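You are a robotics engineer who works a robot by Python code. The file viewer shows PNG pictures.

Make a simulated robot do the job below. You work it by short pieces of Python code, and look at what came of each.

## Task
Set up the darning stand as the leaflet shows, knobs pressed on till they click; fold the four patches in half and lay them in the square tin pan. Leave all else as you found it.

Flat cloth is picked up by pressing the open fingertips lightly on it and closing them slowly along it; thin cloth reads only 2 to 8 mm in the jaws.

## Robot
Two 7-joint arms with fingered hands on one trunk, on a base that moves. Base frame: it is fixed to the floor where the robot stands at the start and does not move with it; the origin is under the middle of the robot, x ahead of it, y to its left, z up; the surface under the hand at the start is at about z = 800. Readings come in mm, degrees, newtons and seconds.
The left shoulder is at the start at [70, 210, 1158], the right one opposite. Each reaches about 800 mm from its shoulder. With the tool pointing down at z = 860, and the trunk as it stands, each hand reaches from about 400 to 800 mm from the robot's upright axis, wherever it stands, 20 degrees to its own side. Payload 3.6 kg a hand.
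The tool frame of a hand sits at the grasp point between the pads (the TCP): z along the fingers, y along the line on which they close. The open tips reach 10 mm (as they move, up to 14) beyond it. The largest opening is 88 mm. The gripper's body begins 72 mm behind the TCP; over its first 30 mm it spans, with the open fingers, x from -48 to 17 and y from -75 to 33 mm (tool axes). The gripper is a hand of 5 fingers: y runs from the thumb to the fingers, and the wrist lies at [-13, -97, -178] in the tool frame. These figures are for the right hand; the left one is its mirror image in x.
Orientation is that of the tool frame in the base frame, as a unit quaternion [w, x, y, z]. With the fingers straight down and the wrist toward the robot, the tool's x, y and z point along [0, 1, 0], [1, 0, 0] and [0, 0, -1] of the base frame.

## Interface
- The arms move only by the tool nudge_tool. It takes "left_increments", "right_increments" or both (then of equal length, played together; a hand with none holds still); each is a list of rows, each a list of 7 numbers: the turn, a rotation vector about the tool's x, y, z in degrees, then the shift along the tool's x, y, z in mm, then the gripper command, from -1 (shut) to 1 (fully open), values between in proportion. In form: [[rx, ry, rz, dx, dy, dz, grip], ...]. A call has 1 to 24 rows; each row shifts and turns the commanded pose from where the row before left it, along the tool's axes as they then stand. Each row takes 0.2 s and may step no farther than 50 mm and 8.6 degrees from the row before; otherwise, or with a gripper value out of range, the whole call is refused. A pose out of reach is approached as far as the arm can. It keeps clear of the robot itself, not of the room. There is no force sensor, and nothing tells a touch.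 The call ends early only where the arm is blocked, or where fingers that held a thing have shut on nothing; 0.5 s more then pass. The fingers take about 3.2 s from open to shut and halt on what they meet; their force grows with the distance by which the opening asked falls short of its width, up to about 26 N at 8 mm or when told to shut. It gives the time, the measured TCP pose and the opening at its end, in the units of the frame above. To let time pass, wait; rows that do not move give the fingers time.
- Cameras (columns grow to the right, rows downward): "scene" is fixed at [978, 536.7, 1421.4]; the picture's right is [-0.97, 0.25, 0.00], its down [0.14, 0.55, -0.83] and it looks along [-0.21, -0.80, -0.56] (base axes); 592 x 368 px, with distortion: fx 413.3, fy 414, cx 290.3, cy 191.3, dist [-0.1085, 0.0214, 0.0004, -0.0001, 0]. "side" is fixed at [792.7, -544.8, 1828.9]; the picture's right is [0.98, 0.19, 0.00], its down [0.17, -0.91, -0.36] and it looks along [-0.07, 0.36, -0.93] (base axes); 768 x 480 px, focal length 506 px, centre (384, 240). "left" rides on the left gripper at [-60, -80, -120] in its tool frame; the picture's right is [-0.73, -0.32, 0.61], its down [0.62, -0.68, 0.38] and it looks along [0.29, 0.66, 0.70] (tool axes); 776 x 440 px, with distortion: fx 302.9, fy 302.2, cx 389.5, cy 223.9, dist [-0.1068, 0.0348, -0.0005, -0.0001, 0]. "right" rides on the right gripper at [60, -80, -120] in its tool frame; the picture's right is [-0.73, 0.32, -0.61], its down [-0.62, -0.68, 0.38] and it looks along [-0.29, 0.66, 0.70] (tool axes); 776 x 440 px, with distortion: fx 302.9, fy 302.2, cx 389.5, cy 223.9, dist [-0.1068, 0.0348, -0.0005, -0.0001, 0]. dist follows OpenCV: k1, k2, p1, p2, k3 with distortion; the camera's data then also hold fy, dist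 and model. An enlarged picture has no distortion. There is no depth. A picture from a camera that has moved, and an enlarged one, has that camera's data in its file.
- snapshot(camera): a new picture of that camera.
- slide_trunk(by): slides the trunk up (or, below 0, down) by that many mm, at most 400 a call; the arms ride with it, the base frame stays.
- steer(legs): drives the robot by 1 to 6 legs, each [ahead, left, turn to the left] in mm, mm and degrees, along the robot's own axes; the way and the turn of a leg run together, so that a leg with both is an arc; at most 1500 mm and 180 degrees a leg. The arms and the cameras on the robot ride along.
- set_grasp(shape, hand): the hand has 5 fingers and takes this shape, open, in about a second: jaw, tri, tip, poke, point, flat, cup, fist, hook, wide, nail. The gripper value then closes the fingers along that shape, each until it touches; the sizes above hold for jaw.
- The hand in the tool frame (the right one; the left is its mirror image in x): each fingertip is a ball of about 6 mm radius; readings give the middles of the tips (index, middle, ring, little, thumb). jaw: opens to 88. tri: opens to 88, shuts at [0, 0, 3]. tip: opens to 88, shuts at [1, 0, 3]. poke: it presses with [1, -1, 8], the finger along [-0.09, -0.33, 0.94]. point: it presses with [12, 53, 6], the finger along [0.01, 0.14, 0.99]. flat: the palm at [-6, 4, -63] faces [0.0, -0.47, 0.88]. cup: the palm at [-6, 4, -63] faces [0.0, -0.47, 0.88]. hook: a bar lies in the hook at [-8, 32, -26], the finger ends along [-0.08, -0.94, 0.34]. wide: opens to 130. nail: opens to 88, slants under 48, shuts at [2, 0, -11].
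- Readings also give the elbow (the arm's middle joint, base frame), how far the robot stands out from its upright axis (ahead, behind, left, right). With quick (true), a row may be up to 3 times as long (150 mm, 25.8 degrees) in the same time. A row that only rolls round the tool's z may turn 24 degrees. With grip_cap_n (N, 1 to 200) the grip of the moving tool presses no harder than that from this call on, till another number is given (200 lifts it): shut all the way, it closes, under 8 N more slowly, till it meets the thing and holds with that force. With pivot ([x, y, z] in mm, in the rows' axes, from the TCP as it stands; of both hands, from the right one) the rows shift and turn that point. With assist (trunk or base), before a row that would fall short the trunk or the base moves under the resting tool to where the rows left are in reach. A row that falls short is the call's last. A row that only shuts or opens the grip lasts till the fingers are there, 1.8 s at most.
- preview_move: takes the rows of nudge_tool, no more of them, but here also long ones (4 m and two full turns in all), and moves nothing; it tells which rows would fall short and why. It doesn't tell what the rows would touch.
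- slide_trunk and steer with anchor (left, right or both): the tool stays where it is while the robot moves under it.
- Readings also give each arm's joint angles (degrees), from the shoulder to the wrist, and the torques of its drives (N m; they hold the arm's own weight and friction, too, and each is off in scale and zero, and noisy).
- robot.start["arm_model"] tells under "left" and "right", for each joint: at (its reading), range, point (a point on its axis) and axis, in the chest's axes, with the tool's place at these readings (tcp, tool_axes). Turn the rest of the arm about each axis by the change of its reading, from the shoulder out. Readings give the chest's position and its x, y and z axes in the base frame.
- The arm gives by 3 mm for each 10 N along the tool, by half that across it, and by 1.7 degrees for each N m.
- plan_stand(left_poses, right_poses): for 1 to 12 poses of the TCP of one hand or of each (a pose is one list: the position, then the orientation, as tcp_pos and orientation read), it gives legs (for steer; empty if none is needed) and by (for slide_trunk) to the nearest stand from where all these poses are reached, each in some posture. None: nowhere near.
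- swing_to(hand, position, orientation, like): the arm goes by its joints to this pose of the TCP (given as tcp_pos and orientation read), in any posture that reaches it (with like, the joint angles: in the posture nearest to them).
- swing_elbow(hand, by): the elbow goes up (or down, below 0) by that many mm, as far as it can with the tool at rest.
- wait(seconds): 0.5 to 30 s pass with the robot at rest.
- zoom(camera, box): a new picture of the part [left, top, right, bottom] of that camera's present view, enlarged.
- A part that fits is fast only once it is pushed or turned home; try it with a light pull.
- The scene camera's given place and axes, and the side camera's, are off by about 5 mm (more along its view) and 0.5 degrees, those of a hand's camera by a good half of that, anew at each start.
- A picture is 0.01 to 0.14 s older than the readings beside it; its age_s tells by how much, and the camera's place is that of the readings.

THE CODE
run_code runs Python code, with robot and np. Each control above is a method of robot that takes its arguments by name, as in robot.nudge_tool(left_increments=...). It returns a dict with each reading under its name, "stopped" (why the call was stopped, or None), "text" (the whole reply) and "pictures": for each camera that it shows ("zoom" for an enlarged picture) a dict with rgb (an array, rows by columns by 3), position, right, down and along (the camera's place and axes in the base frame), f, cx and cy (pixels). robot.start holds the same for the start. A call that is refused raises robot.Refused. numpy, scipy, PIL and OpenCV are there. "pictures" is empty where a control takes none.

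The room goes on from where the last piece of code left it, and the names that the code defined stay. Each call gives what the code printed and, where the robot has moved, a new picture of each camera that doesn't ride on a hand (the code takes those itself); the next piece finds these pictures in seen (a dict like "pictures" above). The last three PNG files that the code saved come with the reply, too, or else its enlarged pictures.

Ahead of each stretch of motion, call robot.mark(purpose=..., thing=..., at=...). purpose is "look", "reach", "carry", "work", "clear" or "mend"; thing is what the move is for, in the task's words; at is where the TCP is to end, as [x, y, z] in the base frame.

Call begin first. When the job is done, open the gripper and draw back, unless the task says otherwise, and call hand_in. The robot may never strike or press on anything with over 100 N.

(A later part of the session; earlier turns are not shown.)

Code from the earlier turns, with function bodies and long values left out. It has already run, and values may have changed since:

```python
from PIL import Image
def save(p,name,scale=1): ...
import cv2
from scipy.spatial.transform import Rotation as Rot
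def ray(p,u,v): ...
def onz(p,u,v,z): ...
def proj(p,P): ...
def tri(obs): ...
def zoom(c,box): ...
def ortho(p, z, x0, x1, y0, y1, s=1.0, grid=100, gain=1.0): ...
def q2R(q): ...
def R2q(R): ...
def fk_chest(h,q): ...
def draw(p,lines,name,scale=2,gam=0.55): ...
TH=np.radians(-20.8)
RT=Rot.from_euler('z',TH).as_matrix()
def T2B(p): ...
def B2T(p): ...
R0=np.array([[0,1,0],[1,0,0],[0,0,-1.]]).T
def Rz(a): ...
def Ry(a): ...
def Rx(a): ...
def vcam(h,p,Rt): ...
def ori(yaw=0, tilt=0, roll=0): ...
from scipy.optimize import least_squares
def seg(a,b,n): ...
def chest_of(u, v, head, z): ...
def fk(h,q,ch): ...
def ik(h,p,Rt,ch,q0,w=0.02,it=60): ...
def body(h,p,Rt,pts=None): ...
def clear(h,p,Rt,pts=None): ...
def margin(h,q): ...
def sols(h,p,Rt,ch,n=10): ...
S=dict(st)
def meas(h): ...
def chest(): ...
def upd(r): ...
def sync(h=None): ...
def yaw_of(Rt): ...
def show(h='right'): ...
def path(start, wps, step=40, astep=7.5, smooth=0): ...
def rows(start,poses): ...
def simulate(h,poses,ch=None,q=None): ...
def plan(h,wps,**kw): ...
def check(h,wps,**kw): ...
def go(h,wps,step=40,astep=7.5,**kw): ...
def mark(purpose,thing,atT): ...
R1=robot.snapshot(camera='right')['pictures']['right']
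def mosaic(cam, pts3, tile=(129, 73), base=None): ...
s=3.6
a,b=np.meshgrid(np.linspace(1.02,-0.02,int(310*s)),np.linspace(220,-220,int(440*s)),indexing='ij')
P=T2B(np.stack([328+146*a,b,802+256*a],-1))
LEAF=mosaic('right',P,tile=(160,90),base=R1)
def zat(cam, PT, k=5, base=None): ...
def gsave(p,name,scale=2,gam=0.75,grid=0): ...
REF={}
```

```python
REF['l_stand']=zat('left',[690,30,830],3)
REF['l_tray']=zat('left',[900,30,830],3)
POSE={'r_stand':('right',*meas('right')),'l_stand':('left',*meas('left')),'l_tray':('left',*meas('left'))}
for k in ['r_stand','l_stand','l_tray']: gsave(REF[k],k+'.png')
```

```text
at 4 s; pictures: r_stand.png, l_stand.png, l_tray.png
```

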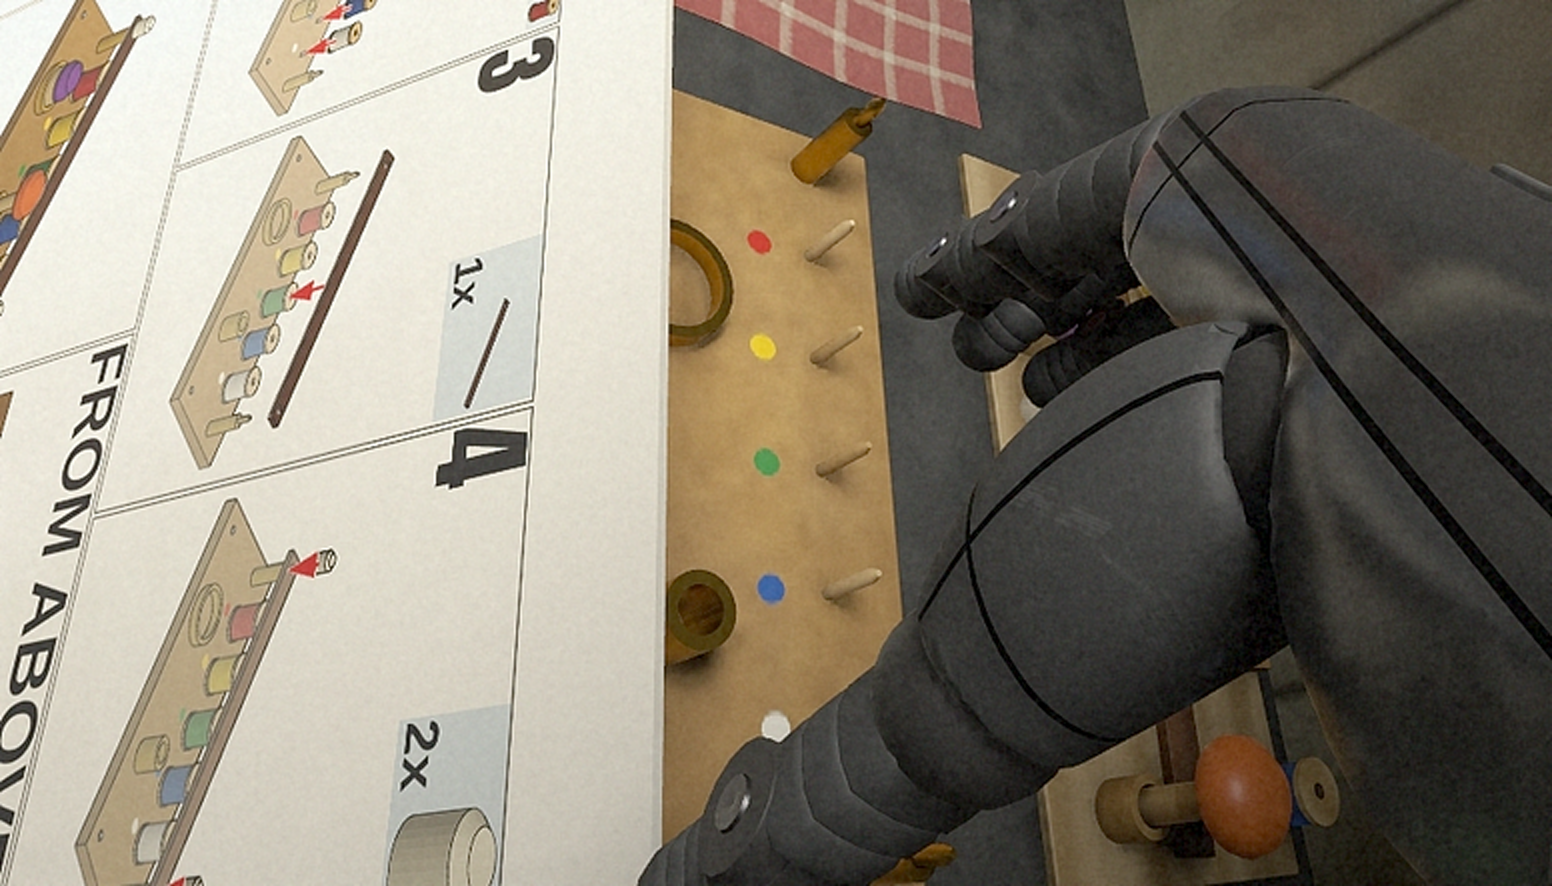

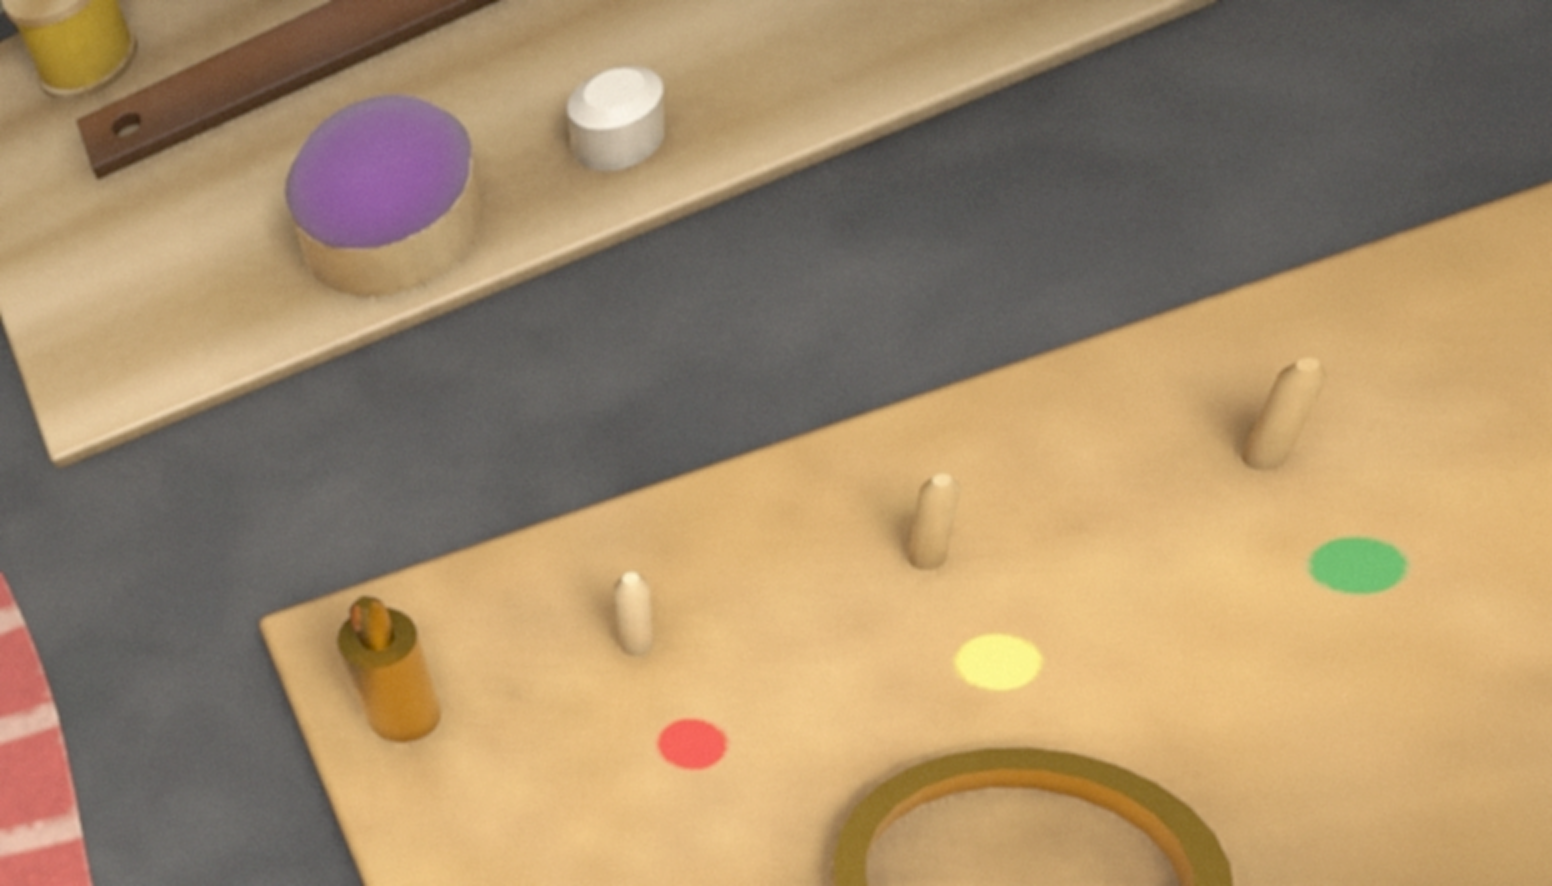

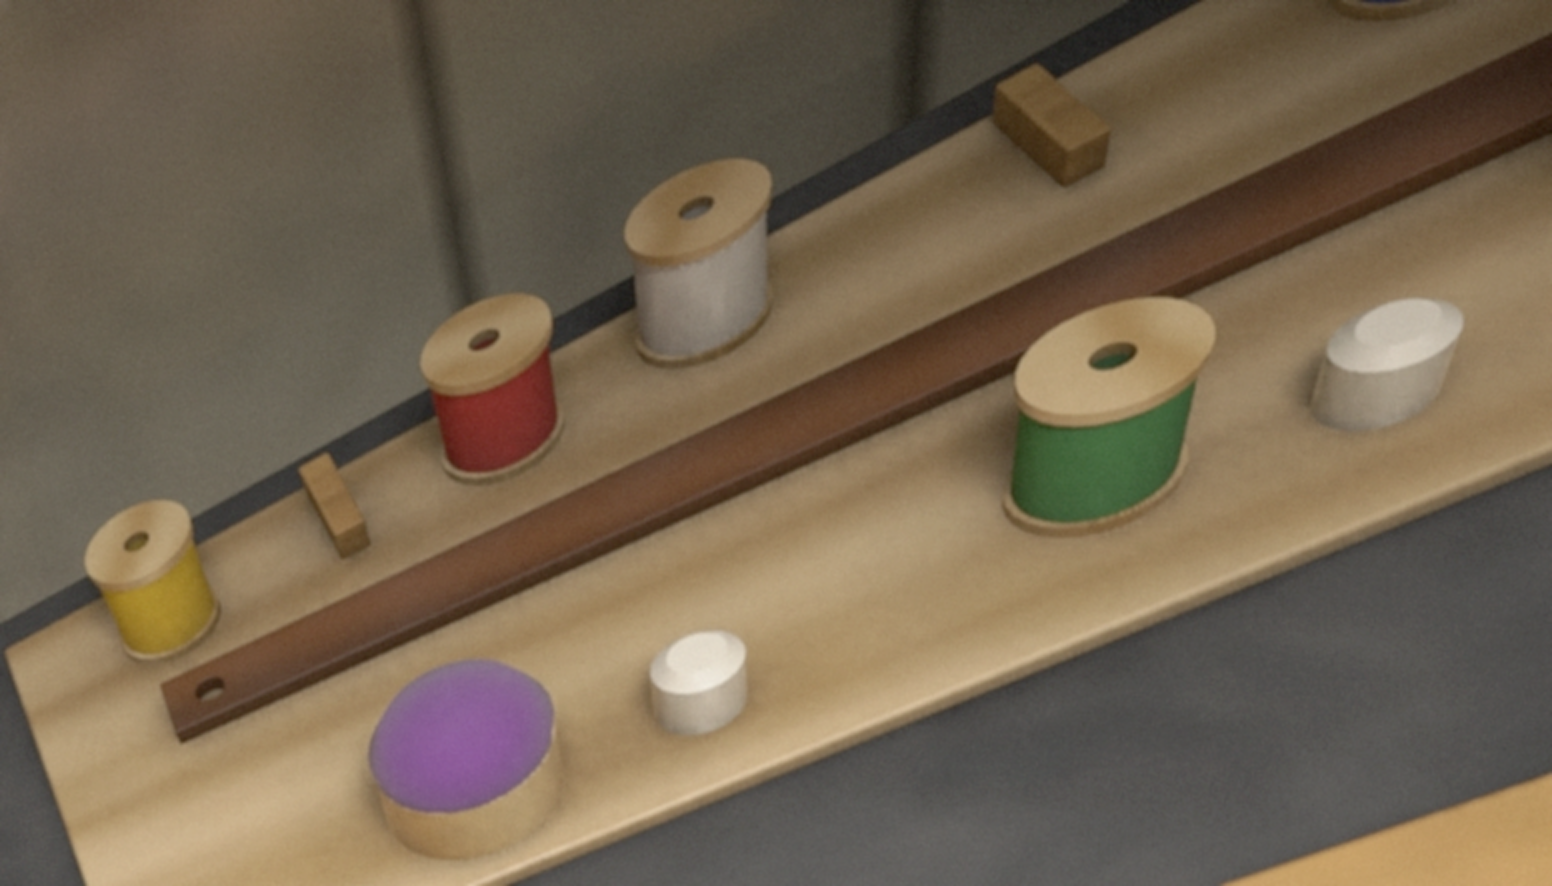

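```python
OBS={
's_standL':dict(screwL=(704,211),dR=(804,486),dY=(682,661),dG=(555,844),pR=(896,484),pY=(770,666),pG=(640,856),postL=(1006,264),ring=(553,489)),
's_standR':dict(dY=(1114,37),dG=(987,220),dB=(856,408),dW=(720,603),pY=(1202,42),pG=(1072,232),pB=(936,429),pW=(796,634),postR=(636,803),screwR=(369,644),sock=(615,328)),
'c_stand':dict(dW=(557,220),dB=(560,295),dG=(563,377),dY=(566,468),dR=(570,568),pW=(491,137),pB=(491,210),pG=(490,290),pY=(489,378),pR=(489,477),postR=(497,11),postL=(497,496),screwL=(777,683),screwR=(708,163),ring=(717,485),sock=(696,208),green=(44,228),knobL=(55,415)),
's_trayL':dict(yellow=(1140,377),red=(945,765),green=(292,860),knobL=(429,517),railL=(943,344)),
's_trayR':dict(green=(692,172),red=(1345,77),white=(1248,304),blue=(868,914),knobR=(540,345),railR=(592,814)),
'c_tray':dict(blue=(532,133),white=(431,312),red=(408,391),yellow=(342,562),green=(735,276),railL=(472,641),railR=(668,193),knobL=(744,447),knobR=(777,261)),
'r_stand':dict(dR=(759,242),dY=(762,347),dG=(767,462),dB=(771,589),pR=(851,224),pY=(860,331),pG=(869,447),pB=(879,575),postL=(882,102),sock=(701,608),blue=(1320,791)),
'l_stand':dict(dR=(692,744),dY=(998,662),dG=(1358,565),pR=(630,578),pY=(941,480),pG=(1307,364),postL=(367,603),railL=(126,125),knobL=(617,88)),
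'l_tray':dict(yellow=(136,541),red=(484,339),white=(696,208),green=(1112,356),knobL=(699,653),knobR=(1395,321),railL=(209,689))}
KIND={'s':'side','c':'scene','r':'right','l':'left'}
CAL={c:np.zeros(6) for c in KIND.values()}   # in the camera's own axes: shift mm, turn deg
def corr(p,cam,cal=None,extra=None):
    c=CAL[cam] if cal is None else cal
    Rc=np.array([p['right'],p['down'],p['along']]).T
    U,_,Vt=np.linalg.svd(Rc);Rc=U@Vt
    d=dict(p);d['position']=np.array(p['position'])+Rc@c[:3]
    Rc=Rc@Rot.from_rotvec(c[3:],degrees=True).as_matrix()
    if extra is not None:
        d['position']=d['position']+extra[:3];Rc=Rot.from_rotvec(extra[3:],degrees=True).as_matrix()@Rc
    d.update(right=Rc[:,0],down=Rc[:,1],along=Rc[:,2]);return d
def px2(U,V,s=2): return (U+.5)/s-.5,(V+.5)/s-.5
GROUP={'r_stand':'r1','l_stand':'l1','l_tray':'l1'}
def bundle(verbose=True,gs=(0.7,0.1)):
    names=sorted({n for o in OBS.values() for n in o});cams=list(CAL);gr=sorted(set(GROUP.values()))
    X0=[]
    for n in names:
        X0.append(tri([(corr(REF[k],KIND[k[0]]),*px2(*o[n])) for k,o in OBS.items() if n in o])[0])
    x0=np.r_[np.concatenate([CAL[c] for c in cams]),np.zeros(6*len(gr)),np.ravel(X0)]
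    n0=24+6*len(gr)
    def f(x,rep=False):
        X=dict(zip(names,x[n0:].reshape(-1,3)));rs=[]
        for k,o in OBS.items():
            cam=KIND[k[0]];i=cams.index(cam);ex=None
            if k in GROUP: j=gr.index(GROUP[k]);ex=x[24+6*j:30+6*j]
            p=corr(REF[k],cam,x[6*i:6*i+6],ex)
            e=np.atleast_2d(proj(p,[X[n] for n in o]))-np.array([px2(*o[n]) for n in o])
            if rep: print(k,'rms px %.2f'%np.sqrt((e**2).mean()),list(o)[int(np.argmax(np.abs(e).max(1)))],np.abs(e).max().round(1))
            rs.append(e.ravel()/0.6)
        for i,c in enumerate(cams):
            s=np.array([3,3,5,.35,.35,.35]) if c in('side','scene') else np.array([2,2,3,.2,.2,.2])
            rs.append(x[6*i:6*i+6]/s)
        rs.append((x[24:n0].reshape(-1,6)/np.array([gs[0]]*3+[gs[1]]*3)).ravel())
        for grp in [['dR','dY','dG','dB','dW'],['pR','pY','pG','pB','pW'],['red','yellow','green','blue','white'],['postL','postR'],['screwL','screwR'],['railL','railR'],['knobL','knobR']]:
            z=np.array([X[n][2] for n in grp]);rs.append((z-z.mean())/0.15)
        return np.concatenate(rs)
    r=least_squares(f,x0);x=r.x
    for i,c in enumerate(cams): CAL[c]=x[6*i:6*i+6]
    PT=dict(zip(names,B2T(x[n0:].reshape(-1,3))))
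    if verbose:
        f(x,True)
        for c in cams: print(c,np.round(CAL[c],2).tolist())
        for j,g in enumerate(gr): print(g,np.round(x[24+6*j:30+6*j],2).tolist())
        for n in names: print(n,PT[n])
    return PT
PT=bundle()
```

```text
s_standL rms px 0.25 postL 0.7
s_standR rms px 0.17 sock 0.6
c_stand rms px 0.27 knobL 0.6
s_trayL rms px 0.24 knobL 0.5
s_trayR rms px 0.16 knobR 0.5
c_tray rms px 0.31 knobL 0.8
r_stand rms px 0.37 sock 0.9
l_stand rms px 0.26 knobL 0.7
l_tray rms px 0.32 knobR 0.7
side [-0.54, -0.13, 0.98, 0.29, 0.02, 0.16]
scene [3.3, 3.01, 1.27, 0.41, 0.07, 0.44]
right [-0.75, -0.03, -5.12, 0.16, -0.13, 0.13]
left [-0.68, -3.1, 4.46, 0.02, -0.05, -0.03]
l1 [0.45, -0.11, 0.03, 0.0, -0.01, 0.01]
r1 [-0.26, -0.02, 0.14, 0.05, 0.02, 0.01]
blue [ 983.6 -170.3  852.2]
dB [650.6 -70.6 816.2]
dG [650.9 -10.8 816.2]
dR [651.5 109.4 816.2]
dW [ 650.3 -130.6  816.2]
dY [651.2  49.5 816.2]
green [864.  -46.6 852.2]
knobL [847.4  50.9 829.6]
knobR [852.6 -97.7 829.7]
pB [681.8 -71.  855.8]
pG [682.2 -10.8 855.8]
pR [682.8 109.4 855.7]
pW [ 681.6 -131.1  855.8]
pY [682.4  49.3 855.8]
postL [682.7 164.1 889.2]
postR [ 681.2 -185.9  889.1]
railL [938.1 167.1 813.8]
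railR [ 918.8 -182.9  813.8]
red [987.8  56.2 852.2]
ring [597.5  69.7 827.5]
screwL [582.7 165.  816.6]
screwR [ 581.  -185.4  816.6]
sock [596.6 -90.1 850. ]
white [993.2  -4.6 852.2]
yellow [984.3 170.  852.2]
at 4 s; pictures: none, as the robot has not moved
```

```python
for u in [1060,1080,1100,1120]:
  for v in [-100,-20]:
    p=T2B([u,v,850]);r=robot.plan_stand(right_poses=[list(p)+R2q(RT@R0)])
    print(u,v,r['text'].replace('\n',' '), B2T([*r['legs'][0][:2],0]) if r.get('legs') else None)
def best(h,p,Rt,ch,q0s):
    out=[]
    for q0 in q0s:
        q,e=ik(h,p,Rt,ch,q0)
        if e<2e-3:
            pts=fk(h,q,ch)[2];out.append((min(clear(h,p,Rt,pts),60)+min(margin(h,q),20),clear(h,p,Rt,pts),margin(h,q),q,B2T(pts[3])))
    out.sort(key=lambda a:-a[0]);return out
Q0=[[19,112,-23,132,112,-38,-12],[60,60,-80,100,60,-40,20],[80,40,-100,80,60,-30,30],[40,80,-50,80,90,-30,0]]
TASK=[('yellow',[984,170,842],60,15),('red',[988,56,842],60,15),('white',[993,-5,842],60,15),('blue',[984,-170,842],60,15),
('pR',[683,109,852],60,15),('pW',[682,-131,852],60,15),('rail',[928,-8,812],0,0),('rail2',[682,-11,875],0,0),('postL',[683,164,890],60,0),('postR',[681,-186,890],60,0),('sock',[597,-90,905],75,0),('ring',[597,70,845],75,0)]
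for stand in [(215,80,40,1267),(215,30,45,1267),(215,120,35,1267)]:
    ch=chest_of(*stand);print(stand,'shoulder',B2T(ch[0]+ch[1]@[67,-209,0]))
    for n,pt,yaw,tilt in TASK:
        s=best('right',T2B(pt),ori(yaw,tilt),ch,Q0)
        print('  ',n,('clr %.0f mar %.0f'%s[0][1:3],s[0][3].round(),s[0][4].round()) if s else None)
```

```text
1060 -100 legs: [[225.0, -75.0, 0.0], [0.0, 0.0, 15.0]] by: -100.0 [237.    9.8   0. ]
1060 -20 legs: [[225.0, -75.0, 0.0], [0.0, 0.0, 15.0]] by: -100.0 [237.    9.8   0. ]
1080 -100 legs: None by: None None
1080 -20 legs: None by: None None
1100 -100 legs: None by: None None
1100 -20 legs: None by: None None
1120 -100 legs: None by: None None
1120 -20 legs: None by: None None
(215, 80, 40, 1267) shoulder [ 400.7  -37.  1267. ]
   yellow ('clr 68 mar 41', array([ 40.,  35., -29.,  43.,  66., -34., -46.]), array([ 650.,  -45., 1087.]))
   red ('clr 66 mar 44', array([ 29.,  46., -21.,  48.,  81., -37., -60.]), array([ 639., -119., 1089.]))
   white ('clr 78 mar 42', array([ 29.,  54., -30.,  44., 103., -35., -73.]), array([ 643., -146., 1111.]))
   blue None
   pR ('clr 82 mar 19', array([  46.,   75., -100.,  125.,  -14.,  -46.,   79.]), array([ 643., -212., 1190.]))
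   pW ('clr 73 mar 29', array([ 15., 102., -97., 115.,  98.,  37., -38.]), array([ 588., -279., 1301.]))
   rail ('clr 76 mar 37', array([ 20.,  61., -42.,  74.,  29., -44.,  67.]), array([ 626., -185., 1119.]))
   rail2 ('clr 59 mar 9', array([  44.,   87., -100.,  135.,    5.,  -71.,  121.]), array([ 618., -252., 1232.]))
   postL ('clr 97 mar 20', array([ 44.,  72., -81., 124.,  27., -43.,  55.]), array([ 651., -196., 1182.]))
   postR ('clr 96 mar 35', array([ 23., 112., -99., 109.,  50.,  25.,  18.]), array([ 560., -288., 1348.]))
   sock ('clr 26 mar 13', array([  46.,  116., -113.,  131.,   27.,    5.,   22.]), array([ 517., -313., 1338.]))
   ring ('clr 55 mar 14', array([  47.,   83., -107.,  130.,   -5.,  -26.,   67.]), array([ 626., -241., 1218.]))
(215, 30, 45, 1267) shoulder [ 410.2  -70.4 1267. ]
   yellow ('clr 73 mar 41', array([ 39.,  36., -28.,  43.,  61., -33., -39.]), array([ 660.,  -63., 1087.]))
   red ('clr 73 mar 48', array([ 26.,  49., -23.,  53.,  78., -33., -50.]), array([ 651., -149., 1092.]))
   white ('clr 86 mar 48', array([ 24.,  58., -32.,  50., 102., -29., -63.]), array([ 655., -182., 1117.]))
   blue ('clr 98 mar 14', array([  16.,   67.,  -38.,   34.,  150.,  -40., -104.]), array([ 648., -224., 1145.]))
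   pR ('clr 82 mar 19', array([  47.,   72., -100.,  125.,  -11.,  -52.,   81.]), array([ 671., -211., 1181.]))
   pW ('clr 75 mar 24', array([  8., 101., -92., 120., 110.,  43., -46.]), array([ 624., -291., 1297.]))
   rail ('clr 93 mar 35', array([ 22.,  64., -48.,  76.,  29., -46.,  77.]), array([ 652., -204., 1132.]))
   rail2 ('clr 59 mar 4', array([  49.,   83., -104.,  136.,    8.,  -77.,  125.]), array([ 654., -253., 1221.]))
   postL ('clr 97 mar 22', array([ 44.,  69., -80., 122.,  25., -47.,  59.]), array([ 676., -197., 1175.]))
   postR ('clr 96 mar 26', array([  56.,  119., -121.,  115.,   23.,   12.,   40.]), array([ 527., -349., 1326.]))
   sock ('clr 26 mar 8', array([  57.,  118., -122.,  136.,    1.,   -3.,   49.]), array([ 531., -349., 1321.]))
   ring ('clr 55 mar 13', array([  46.,   80., -105.,  131.,   -5.,  -33.,   71.]), array([ 658., -242., 1206.]))
(215, 120, 35, 1267) shoulder [ 389.8  -12.8 1267. ]
   yellow ('clr 92 mar 37', array([ 56.,  41., -75.,  39., 107., -22., -53.]), array([ 666.,  -37., 1132.]))
   red ('clr 61 mar 40', array([ 34.,  42., -20.,  42.,  82., -41., -69.]), array([ 631.,  -86., 1090.]))
   white ('clr 72 mar 32', array([ 36.,  47., -26.,  34.,  99., -42., -82.]), array([ 637., -104., 1108.]))
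   blue None
   pR ('clr 78 mar 20', array([  45.,   76., -100.,  124.,  -15.,  -41.,   76.]), array([ 613., -212., 1194.]))
   pW ('clr 68 mar 34', array([ 22., 102., -99., 110.,  87.,  31., -29.]), array([ 552., -273., 1298.]))
   rail ('clr 95 mar 45', array([ 42.,  64., -74.,  71.,  35., -36.,  73.]), array([ 634., -163., 1153.]))
   rail2 ('clr 59 mar 11', array([  45.,   88., -100.,  133.,    4.,  -65.,  117.]), array([ 584., -250., 1238.]))
   postL ('clr 97 mar 21', array([ 45.,  72., -82., 123.,  30., -40.,  48.]), array([ 625., -194., 1185.]))
   postR ('clr 96 mar 21', array([  79.,  120., -126.,  103.,  142.,  -28.,  -89.]), array([ 441., -316., 1275.]))
   sock ('clr 26 mar 17', array([  64.,  119., -120.,  127.,  129.,  -15.,  -85.]), array([ 451., -311., 1312.]))
   ring ('clr 55 mar 16', array([  50.,   84., -110.,  128.,    0.,  -21.,   58.]), array([ 594., -239., 1224.]))
at 4 s; pictures: scene, side
```

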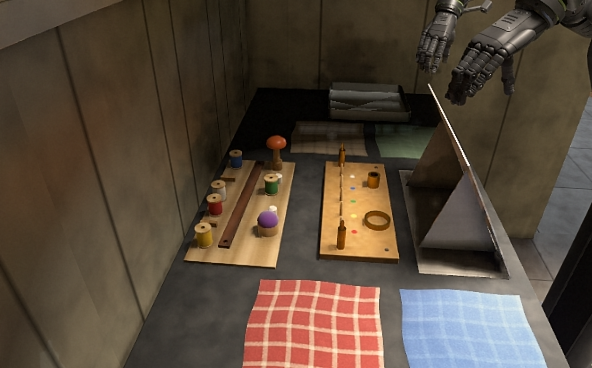

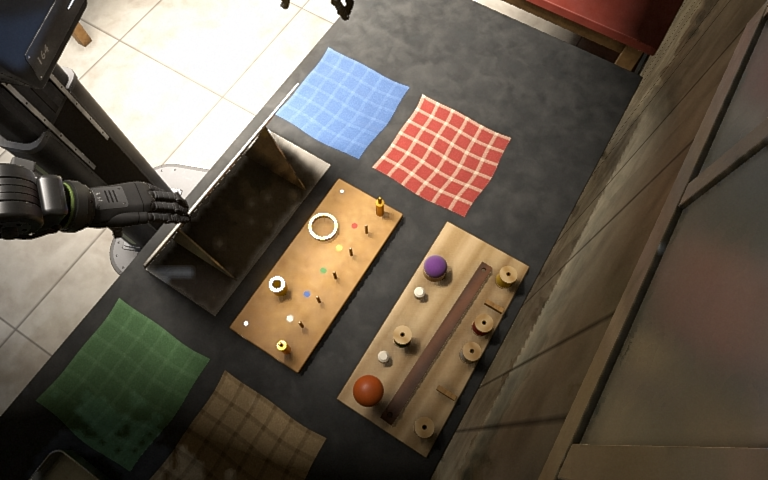

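```python
def stand_now():
    x,y,hd=S['robot x, y, heading'];p=B2T([x,y,0]);return p[0],p[1],hd-np.degrees(TH)
def leg_to(u,v,head):
    x,y,hd=S['robot x, y, heading'];d=Rz(-hd)@(T2B([u,v,0])-[x,y,0]);th=np.radians(head+np.degrees(TH)-hd)
    if abs(th)<1e-6: return [float(d[0]),float(d[1]),0.]
    V=np.array([[np.sin(th),-(1-np.cos(th))],[1-np.cos(th),np.sin(th)]])/th
    a=np.linalg.solve(V,d[:2]);return [float(a[0]),float(a[1]),float(np.degrees(th))]
mark('reach','green spool',[864,-47,838])
lg=leg_to(222,25,41);print(lg)
r=upd(robot.steer(legs=[lg]));sync();print(stand_now())
r=upd(robot.set_grasp(shape='tri',hand='right'));print(r['text'])
show('right');show('left')
R2=robot.snapshot(camera='right')['pictures']['right'];save(R2,'R1.png',1.5)
```

```text
[204.92948757298626, -91.70303388946527, 20.2]
(np.float64(222.03808756193024), np.float64(22.621619567144304), np.float64(41.0))
t: 7.6
left_tcp_pos: [724.4, 201.5, 1212.5]
left_orientation: [-0.001, 0.571, 0.821, 0.0]
left_finger_gap: 87.8
left_shape: jaw
left_fingertips: [[-5.0, 49.0, 2.7], [9.0, 50.1, 2.1], [23.1, 50.5, 0.2], [34.8, 48.4, -15.8], [0.0, -50.6, 0.9]]
left_joint angles: [124.8, 27.0, -112.8, 98.5, 84.1, -66.9, 73.1]
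left_joint torques: [10.88, 1.12, 8.38, -3.04, -0.28, 0.25, -0.28]
left_elbow: [396.0, 358.0, 1422.0]
right_tcp_pos: [684.7, -207.1, 1130.8]
right_orientation: [0.001, 0.264, 0.965, 0.001]
right_finger_gap: 86.4
right_shape: tri
right_fingertips: [[7.1, 49.3, 1.8], [-7.0, 50.1, 3.0], [-21.7, -5.7, -43.7], [-31.0, -6.8, -45.7], [-0.7, -49.1, 1.2]]
right_joint angles: [19.4, 112.4, -22.5, 131.7, 112.1, -38.2, -11.8]
right_joint torques: [3.38, 7.65, 5.77, -1.93, 0.07, 0.49, 0.02]
right_elbow: [446.0, -502.0, 1378.0]
trunk travel left (down, up): [-804.0, 136.0]
robot x, y, heading: [215.6, -57.7, 20.2]
stands out: [630.0, 270.0, 400.0, 580.0]
chest position: [220.1, -55.5, 1268.5]
chest axes: [[0.9383, 0.346, -0.0019], [-0.3459, 0.9383, 0.0009], [0.0022, -0.0002, 1.0]]
right t 7.6 tcpT [ 713.6   49.5 1130.8] err [-1.8 -1.   1. ] rot [ 0.1 -0.1 -0. ] gap 86.4 q [ 19. 112. -22. 132. 112. -38. -12.] elbT [ 595.2 -310.9 1378. ]
left t 7.6 tcpT [ 605.6  445.6 1212.5] err [-2.2 -1.3  1.4] rot [ 0.1 -0.3 -0. ] gap 87.8 q [ 125.   27. -113.   98.   84.  -67.   73.] elbT [ 243.1  475.3 1422. ]
at 8 s; pictures: scene, side, R1.png
```

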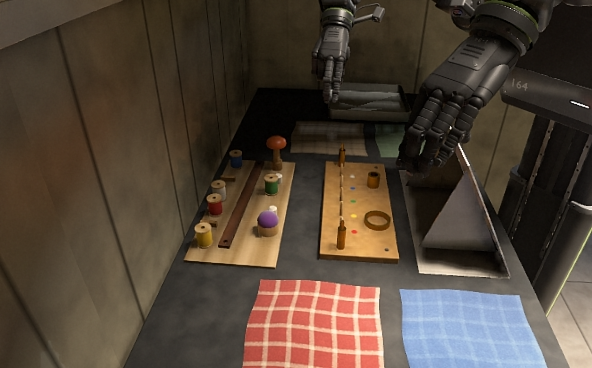

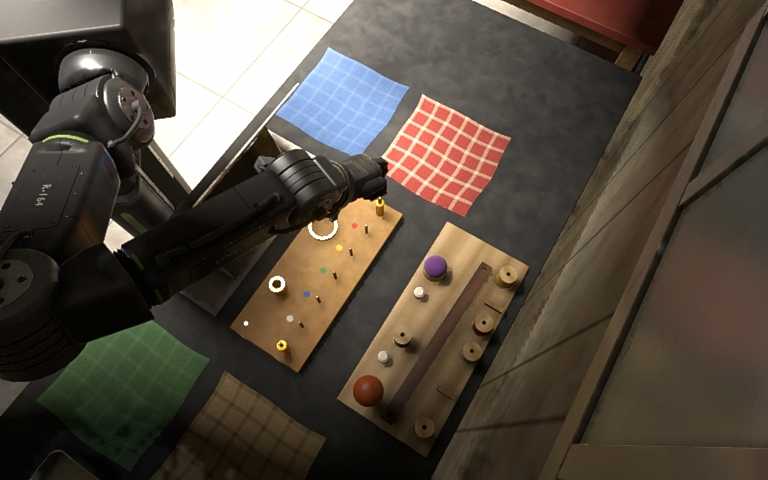

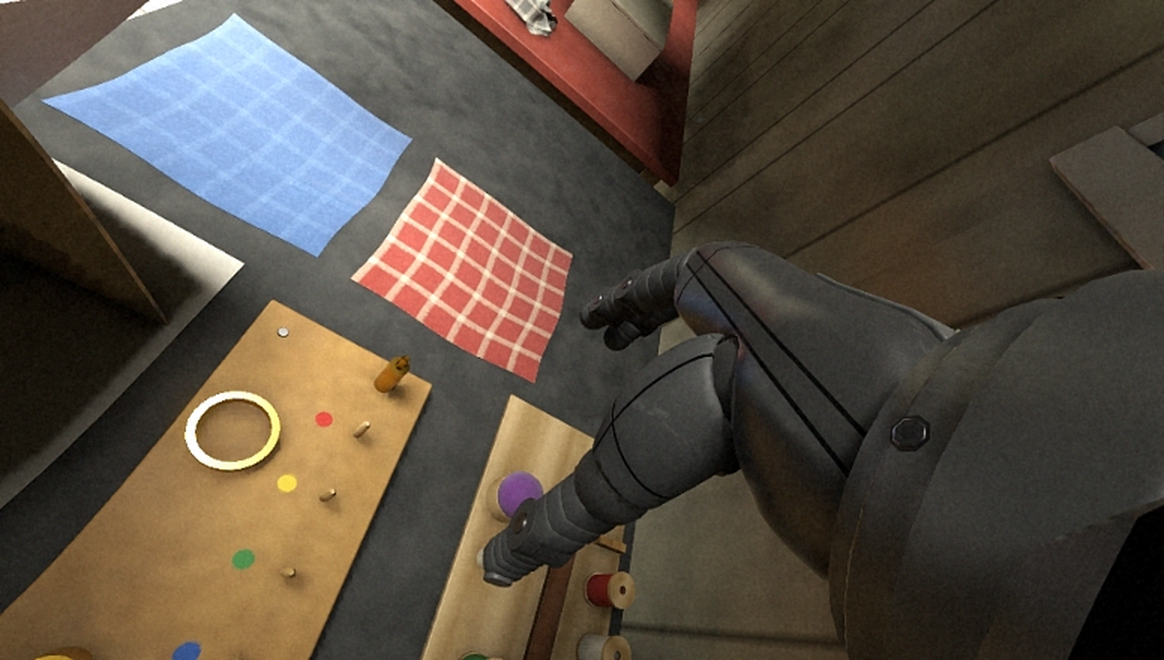

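```python
sync()
def blob(p,PTt,rad,cam,rel=0.5):
    # centre of the round patch near a table-frame point, pixels of picture p
    pc=corr(p,cam);P=T2B(PTt);c=proj(pc,P)
    ring=proj(pc,P+rad*np.c_[np.cos(np.linspace(0,6.283,24)),np.sin(np.linspace(0,6.283,24)),np.zeros(24)])
    rr=np.linalg.norm(ring-c,axis=1).max();H,W=p['rgb'].shape[:2]
    if c[0]<rr*1.3 or c[1]<rr*1.3 or c[0]>W-rr*1.3 or c[1]>H-rr*1.3: return None
    im=cv2.GaussianBlur(cv2.cvtColor(np.asarray(p['rgb']).astype(np.uint8),cv2.COLOR_RGB2LAB).astype(np.float32),(0,0),1.0)
    area=cv2.contourArea(ring.astype(np.float32))
    for it in range(2):
        out=(c+(ring-ring.mean(0))*1.7).round().astype(int).clip([0,0],[W-1,H-1])
        bg=np.median(im[out[:,1],out[:,0]],0);ci=np.round(c).astype(int)
        fg=np.median(im[ci[1]-2:ci[1]+3,ci[0]-2:ci[0]+3].reshape(-1,3),0)
        if np.linalg.norm(fg-bg)<12: return None
        t=((im-bg)@(fg-bg))/((fg-bg)@(fg-bg))
        n,lab=cv2.connectedComponents((t>rel).astype(np.uint8));m=lab==lab[ci[1],ci[0]]
        if lab[ci[1],ci[0]]==0: return None
        ys,xs=np.nonzero(m);c=np.array([xs.mean(),ys.mean()])
    if not 0.8<m.sum()/area<1.25: return None
    return c
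def add_view(tag,cam='right',names=('dR','dY','dG','dB','dW'),k=5):
    base=robot.snapshot(camera=cam)['pictures'][cam];b=corr(base,cam);b['dist']=None
    for n in names:
        c=proj(b,T2B(PT[n]));H,W=base['rgb'].shape[:2]
        if not(0<c[0]<W and 0<c[1]<H): continue
        z=zat(cam,PT[n],k,base);c=blob(z,PT[n],7,cam)
        if c is None: print(n,'not found');continue
        key=cam[0]+'_'+tag+n;REF[key]=z;OBS[key]={n:((c[0]+.5)*2-.5,(c[1]+.5)*2-.5)};GROUP[key]=tag
        print(n,'seen at',B2T(onz(corr(z,cam),*c,PT[n][2]))-PT[n])
add_view('r2')
# the wall's foot
for k,pts in [('s_trayL',[(1078,957),(1530,110)]),('s_trayR',[(1113,957),(1530,180)])]:
    for q in pts: print(B2T(onz(corr(REF[k],'side'),*px2(*q),800)))
for q in [(178,742),(540,2)]: print(B2T(onz(corr(REF['c_tray'],'scene'),*px2(*q),800)))
```

```text
dR seen at [ 0.5 -0.7  0. ]
dY seen at [ 0.5 -0.5  0. ]
dG seen at [ 0.4 -0.3  0. ]
[1041.7   45.3  800. ]
[1043.8  315.5  800. ]
[1040.6 -145.2  800. ]
[1042.9   72.4  800. ]
[1040.6  218.5  800. ]
[1037.4 -426.7  800. ]
at 8 s; pictures: 071_zoom.png, 072_zoom.png, 073_zoom.png
```

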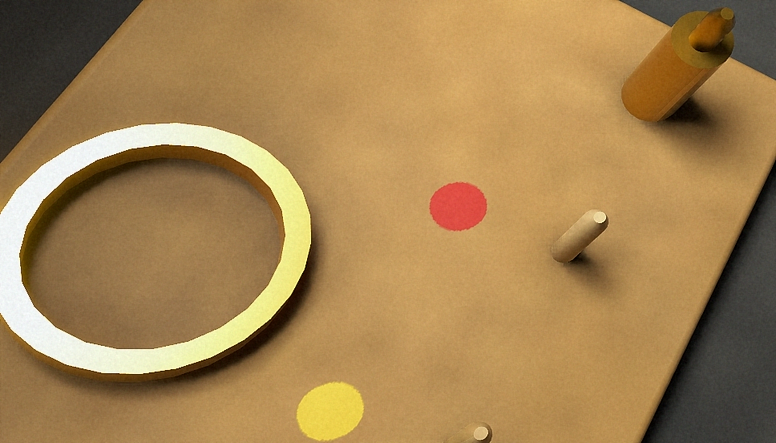

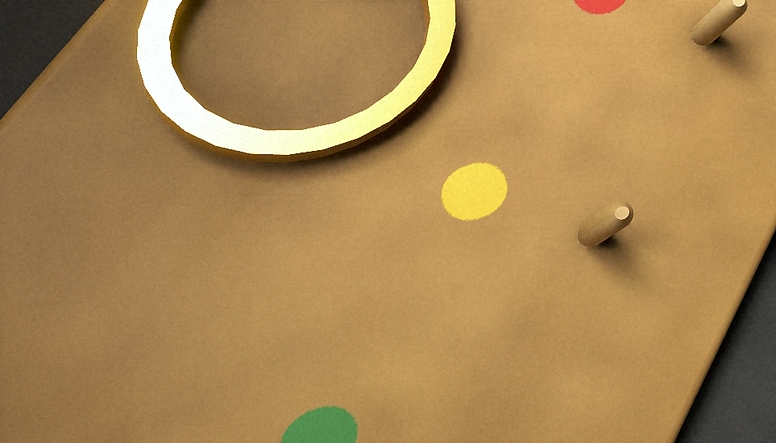

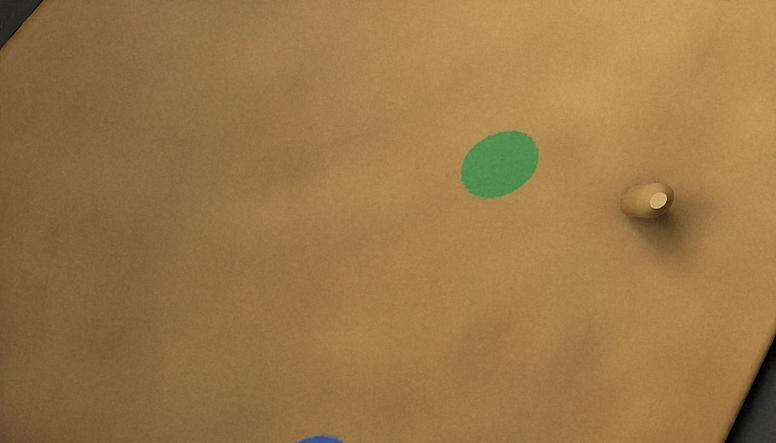

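```python
def circ(c,r,n=40,Rm=np.eye(3)):
    a=np.linspace(0,2*np.pi,n);return np.asarray(c)+r*np.c_[np.cos(a),np.sin(a),0*a]@Rm.T
def ball(p,c,r):
    d=np.asarray(c)-p['position'];d/=np.linalg.norm(d);a=np.cross(d,[0.1,0.2,1]);a/=np.linalg.norm(a)
    return circ(c,r,24,np.c_[a,np.cross(d,a),d])
def tips(h):
    p,Rt=meas(h);return p+np.array(S[h+'_fingertips'])@Rt.T
p,Rt=meas('right')
z=corr(zat('scene',B2T(p+Rt@[0,0,-50]),3.5),'scene')
ls=[ball(z,t,6) for t in tips('right')]
for zz in (-20,-40,-60,-80): ls.append((p+np.array([[-48,35,zz],[20,35,zz]])@Rt.T,(255,255,0)))
draw(z,ls,'a.png')
z=corr(zat('right',B2T(p+Rt@[0,0,-10]),1.6),'right');draw(z,[ball(z,t,6) for t in tips('right')],'b.png')
def ori2(yaw,lean=0,pitch=0): return RT@Rz(yaw)@R0@Ry(-lean)@Rx(pitch)
ch=chest()
for yaw,lean in [(60,25),(70,25),(80,25),(70,35),(80,35)]:
    print(yaw,lean)
    for n,pt in [('yellow',[984,170,839]),('white',[993,-5,839]),('blue',[984,-170,839]),('pR',[683,109,850]),('pW',[682,-131,850])]:
        s=best('right',T2B(pt),ori2(yaw,lean),ch,Q0)
        print('  ',n,('clr %.0f mar %.0f'%s[0][1:3],s[0][3].round(),s[0][4].round()) if s else None)
```

```text
60 25
   yellow ('clr 107 mar 44', array([ 59.,  37., -84.,  46.,  49., -25.,   6.]), array([ 691.,  -62., 1138.]))
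   white ('clr 69 mar 48', array([ 23.,  50., -24.,  61.,  52., -33., -34.]), array([ 641., -189., 1087.]))
   blue ('clr 110 mar 37', array([ 18.,  73., -50.,  57., 127., -16., -81.]), array([ 642., -268., 1169.]))
   pR ('clr 61 mar 10', array([ 22.,  57., -68., 124.,  -4., -71.,  50.]), array([ 635., -218., 1099.]))
   pW ('clr 55 mar 16', array([  48.,   97., -122.,  128.,  -40.,  -45.,   90.]), array([ 599., -333., 1267.]))
70 25
   yellow ('clr 108 mar 42', array([ 60.,  39., -86.,  44.,  72., -20., -22.]), array([ 693.,  -67., 1141.]))
   white ('clr 71 mar 47', array([ 24.,  50., -22.,  57.,  70., -34., -59.]), array([ 643., -187., 1090.]))
   blue ('clr 100 mar 31', array([  15.,   69.,  -38.,   50.,  133.,  -28., -101.]), array([ 638., -262., 1151.]))
   pR ('clr 71 mar 20', array([ 21.,  61., -67., 124.,  -3., -61.,  43.]), array([ 636., -233., 1113.]))
   pW ('clr 63 mar 19', array([  55.,  100., -127.,  125.,  -50.,  -35.,   90.]), array([ 587., -342., 1273.]))
80 25
   yellow ('clr 106 mar 37', array([ 58.,  38., -81.,  39., 100., -22., -60.]), array([ 691.,  -66., 1137.]))
   white ('clr 74 mar 42', array([ 26.,  49., -22.,  51.,  85., -39., -82.]), array([ 649., -180., 1093.]))
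   blue ('clr 95 mar 31', array([  19.,   65.,  -35.,   40.,  133.,  -41., -116.]), array([ 644., -245., 1139.]))
   pR ('clr 84 mar 21', array([ 37.,  66., -85., 123.,  -3., -50.,  45.]), array([ 659., -230., 1150.]))
   pW ('clr 76 mar 22', array([  51.,  101., -123.,  122.,  -64.,  -27.,   96.]), array([ 585., -343., 1279.]))
70 35
   yellow ('clr 104 mar 49', array([ 57.,  40., -84.,  51.,  32., -22.,   9.]), array([ 689.,  -78., 1132.]))
   white ('clr 67 mar 56', array([ 19.,  52., -26.,  64.,  53., -25., -43.]), array([ 635., -204., 1089.]))
   blue ('clr 72 mar 57', array([ -3.,  62., -10.,  59., 107., -21., -94.]), array([ 606., -277., 1121.]))
   pR ('clr 54 mar 12', array([ 19.,  57., -69., 124., -13., -69.,  41.]), array([ 628., -222., 1093.]))
   pW ('clr 46 mar 18', array([  25.,   94., -105.,  126.,  -51.,  -53.,   87.]), array([ 613., -322., 1260.]))
80 35
   yellow ('clr 109 mar 47', array([ 60.,  41., -92.,  49.,  58., -12., -16.]), array([ 695.,  -82., 1143.]))
   white ('clr 70 mar 55', array([ 20.,  52., -26.,  60.,  80., -26., -76.]), array([ 638., -203., 1092.]))
   blue ('clr 89 mar 25', array([   5.,   67.,  -26.,   52.,  139.,  -28., -125.]), array([ 624., -270., 1138.]))
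   pR ('clr 64 mar 20', array([ 35.,  63., -88., 124., -14., -60.,  45.]), array([ 656., -220., 1133.]))
   pW ('clr 56 mar 20', array([  30.,   96., -110.,  124.,  -63.,  -45.,   90.]), array([ 607., -327., 1269.]))
at 8 s; pictures: a.png, b.png
```

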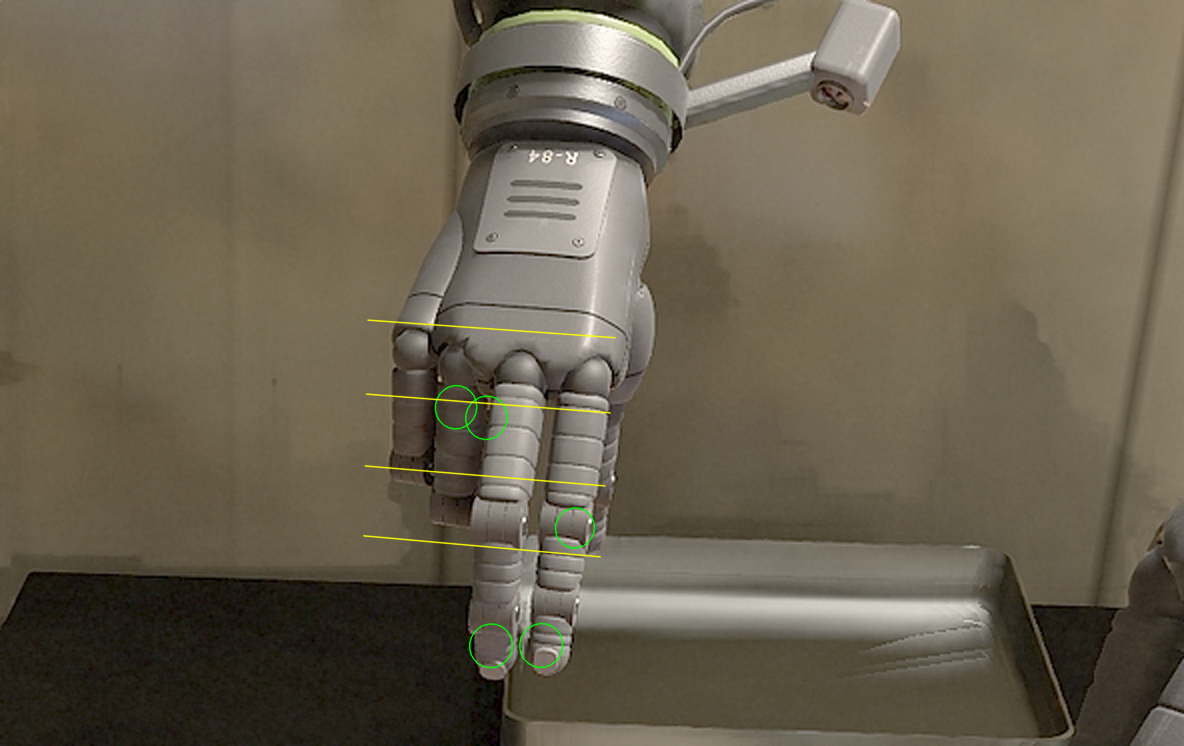

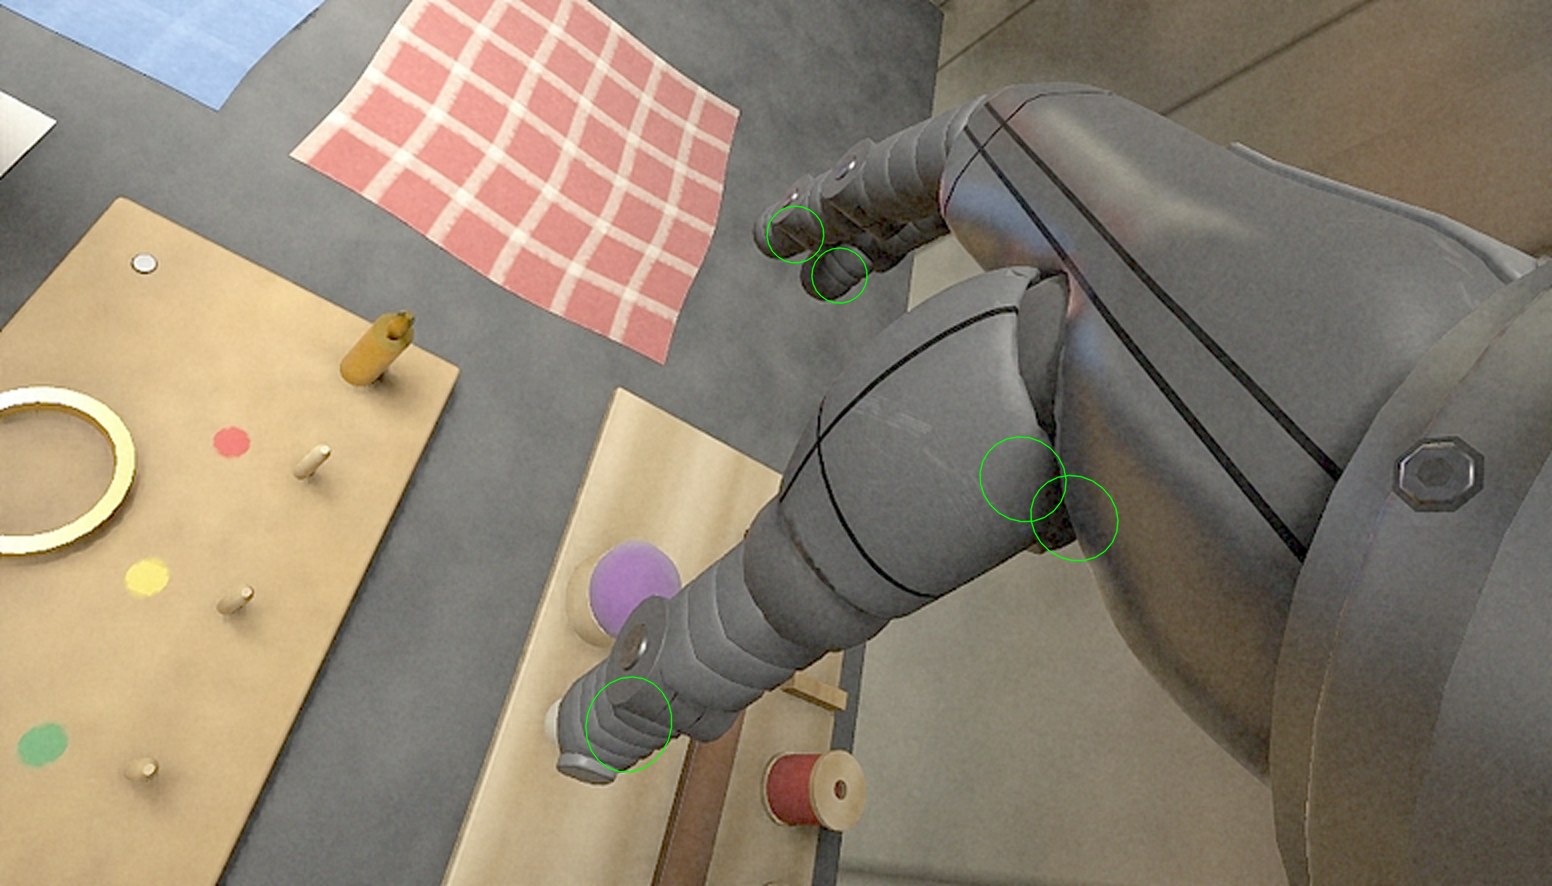

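```python
def gv(mm): return 2*mm/88-1
G=np.array([0,0,2.5])
def at(PTt,Rt,g=None): return T2B(PTt)-Rt@(G if g is None else np.asarray(g,float))
RS=ori2(72,22)
tgt=[PT['green'][0],PT['green'][1],890]
w=[(at(tgt,RS),RS,gv(54))]
check('right',w)
mark('reach','green spool',[864,-47,842])
go('right',w,step=35)
print(S['right_fingertips'])
add_view('r3')
def spool_lines(c,top):
    c=np.array(c[:2]);return [circ(T2B([*c,top]),18),circ(T2B([*c,top]),4.4),circ(T2B([*c,top-46]),18)]
z3=zat('right',[864,-47,860],2.2);REF['r_3g']=z3
z=corr(z3,'right');draw(z,[ball(z,t,6) for t in tips('right')]+spool_lines(PT['green'],852.2),'b.png')
z=corr(zat('scene',[864,-47,870],6),'scene');draw(z,[ball(z,t,6) for t in tips('right')]+spool_lines(PT['green'],852.2),'a.png')
```

```text
8 rows {'clear': 142, 'margin': 14, 'err': np.float64(0.0), 'q': array([  6.,  88., -43., 102.,  45., -15.,   8.]), 'elbow': array([ 633., -302., 1238.])}
every row is in reach
right t 10.3 tcpT [863.1 -46.4 892.3] err [ 0.1 -0.1 -0. ] rot [-0.1  0.2  0.1] gap 52.6 q [  7.  88. -45. 102.  44. -14.   9.] elbT [ 632.5 -302.1 1242. ]
[[6.8, 32.1, 3.1], [-7.1, 32.5, 3.3], [-21.7, -5.6, -46.1], [-30.1, -7.3, -52.9], [-0.5, -33.6, 1.9]]
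at 10 s; pictures: scene, side, b.png, a.png
```

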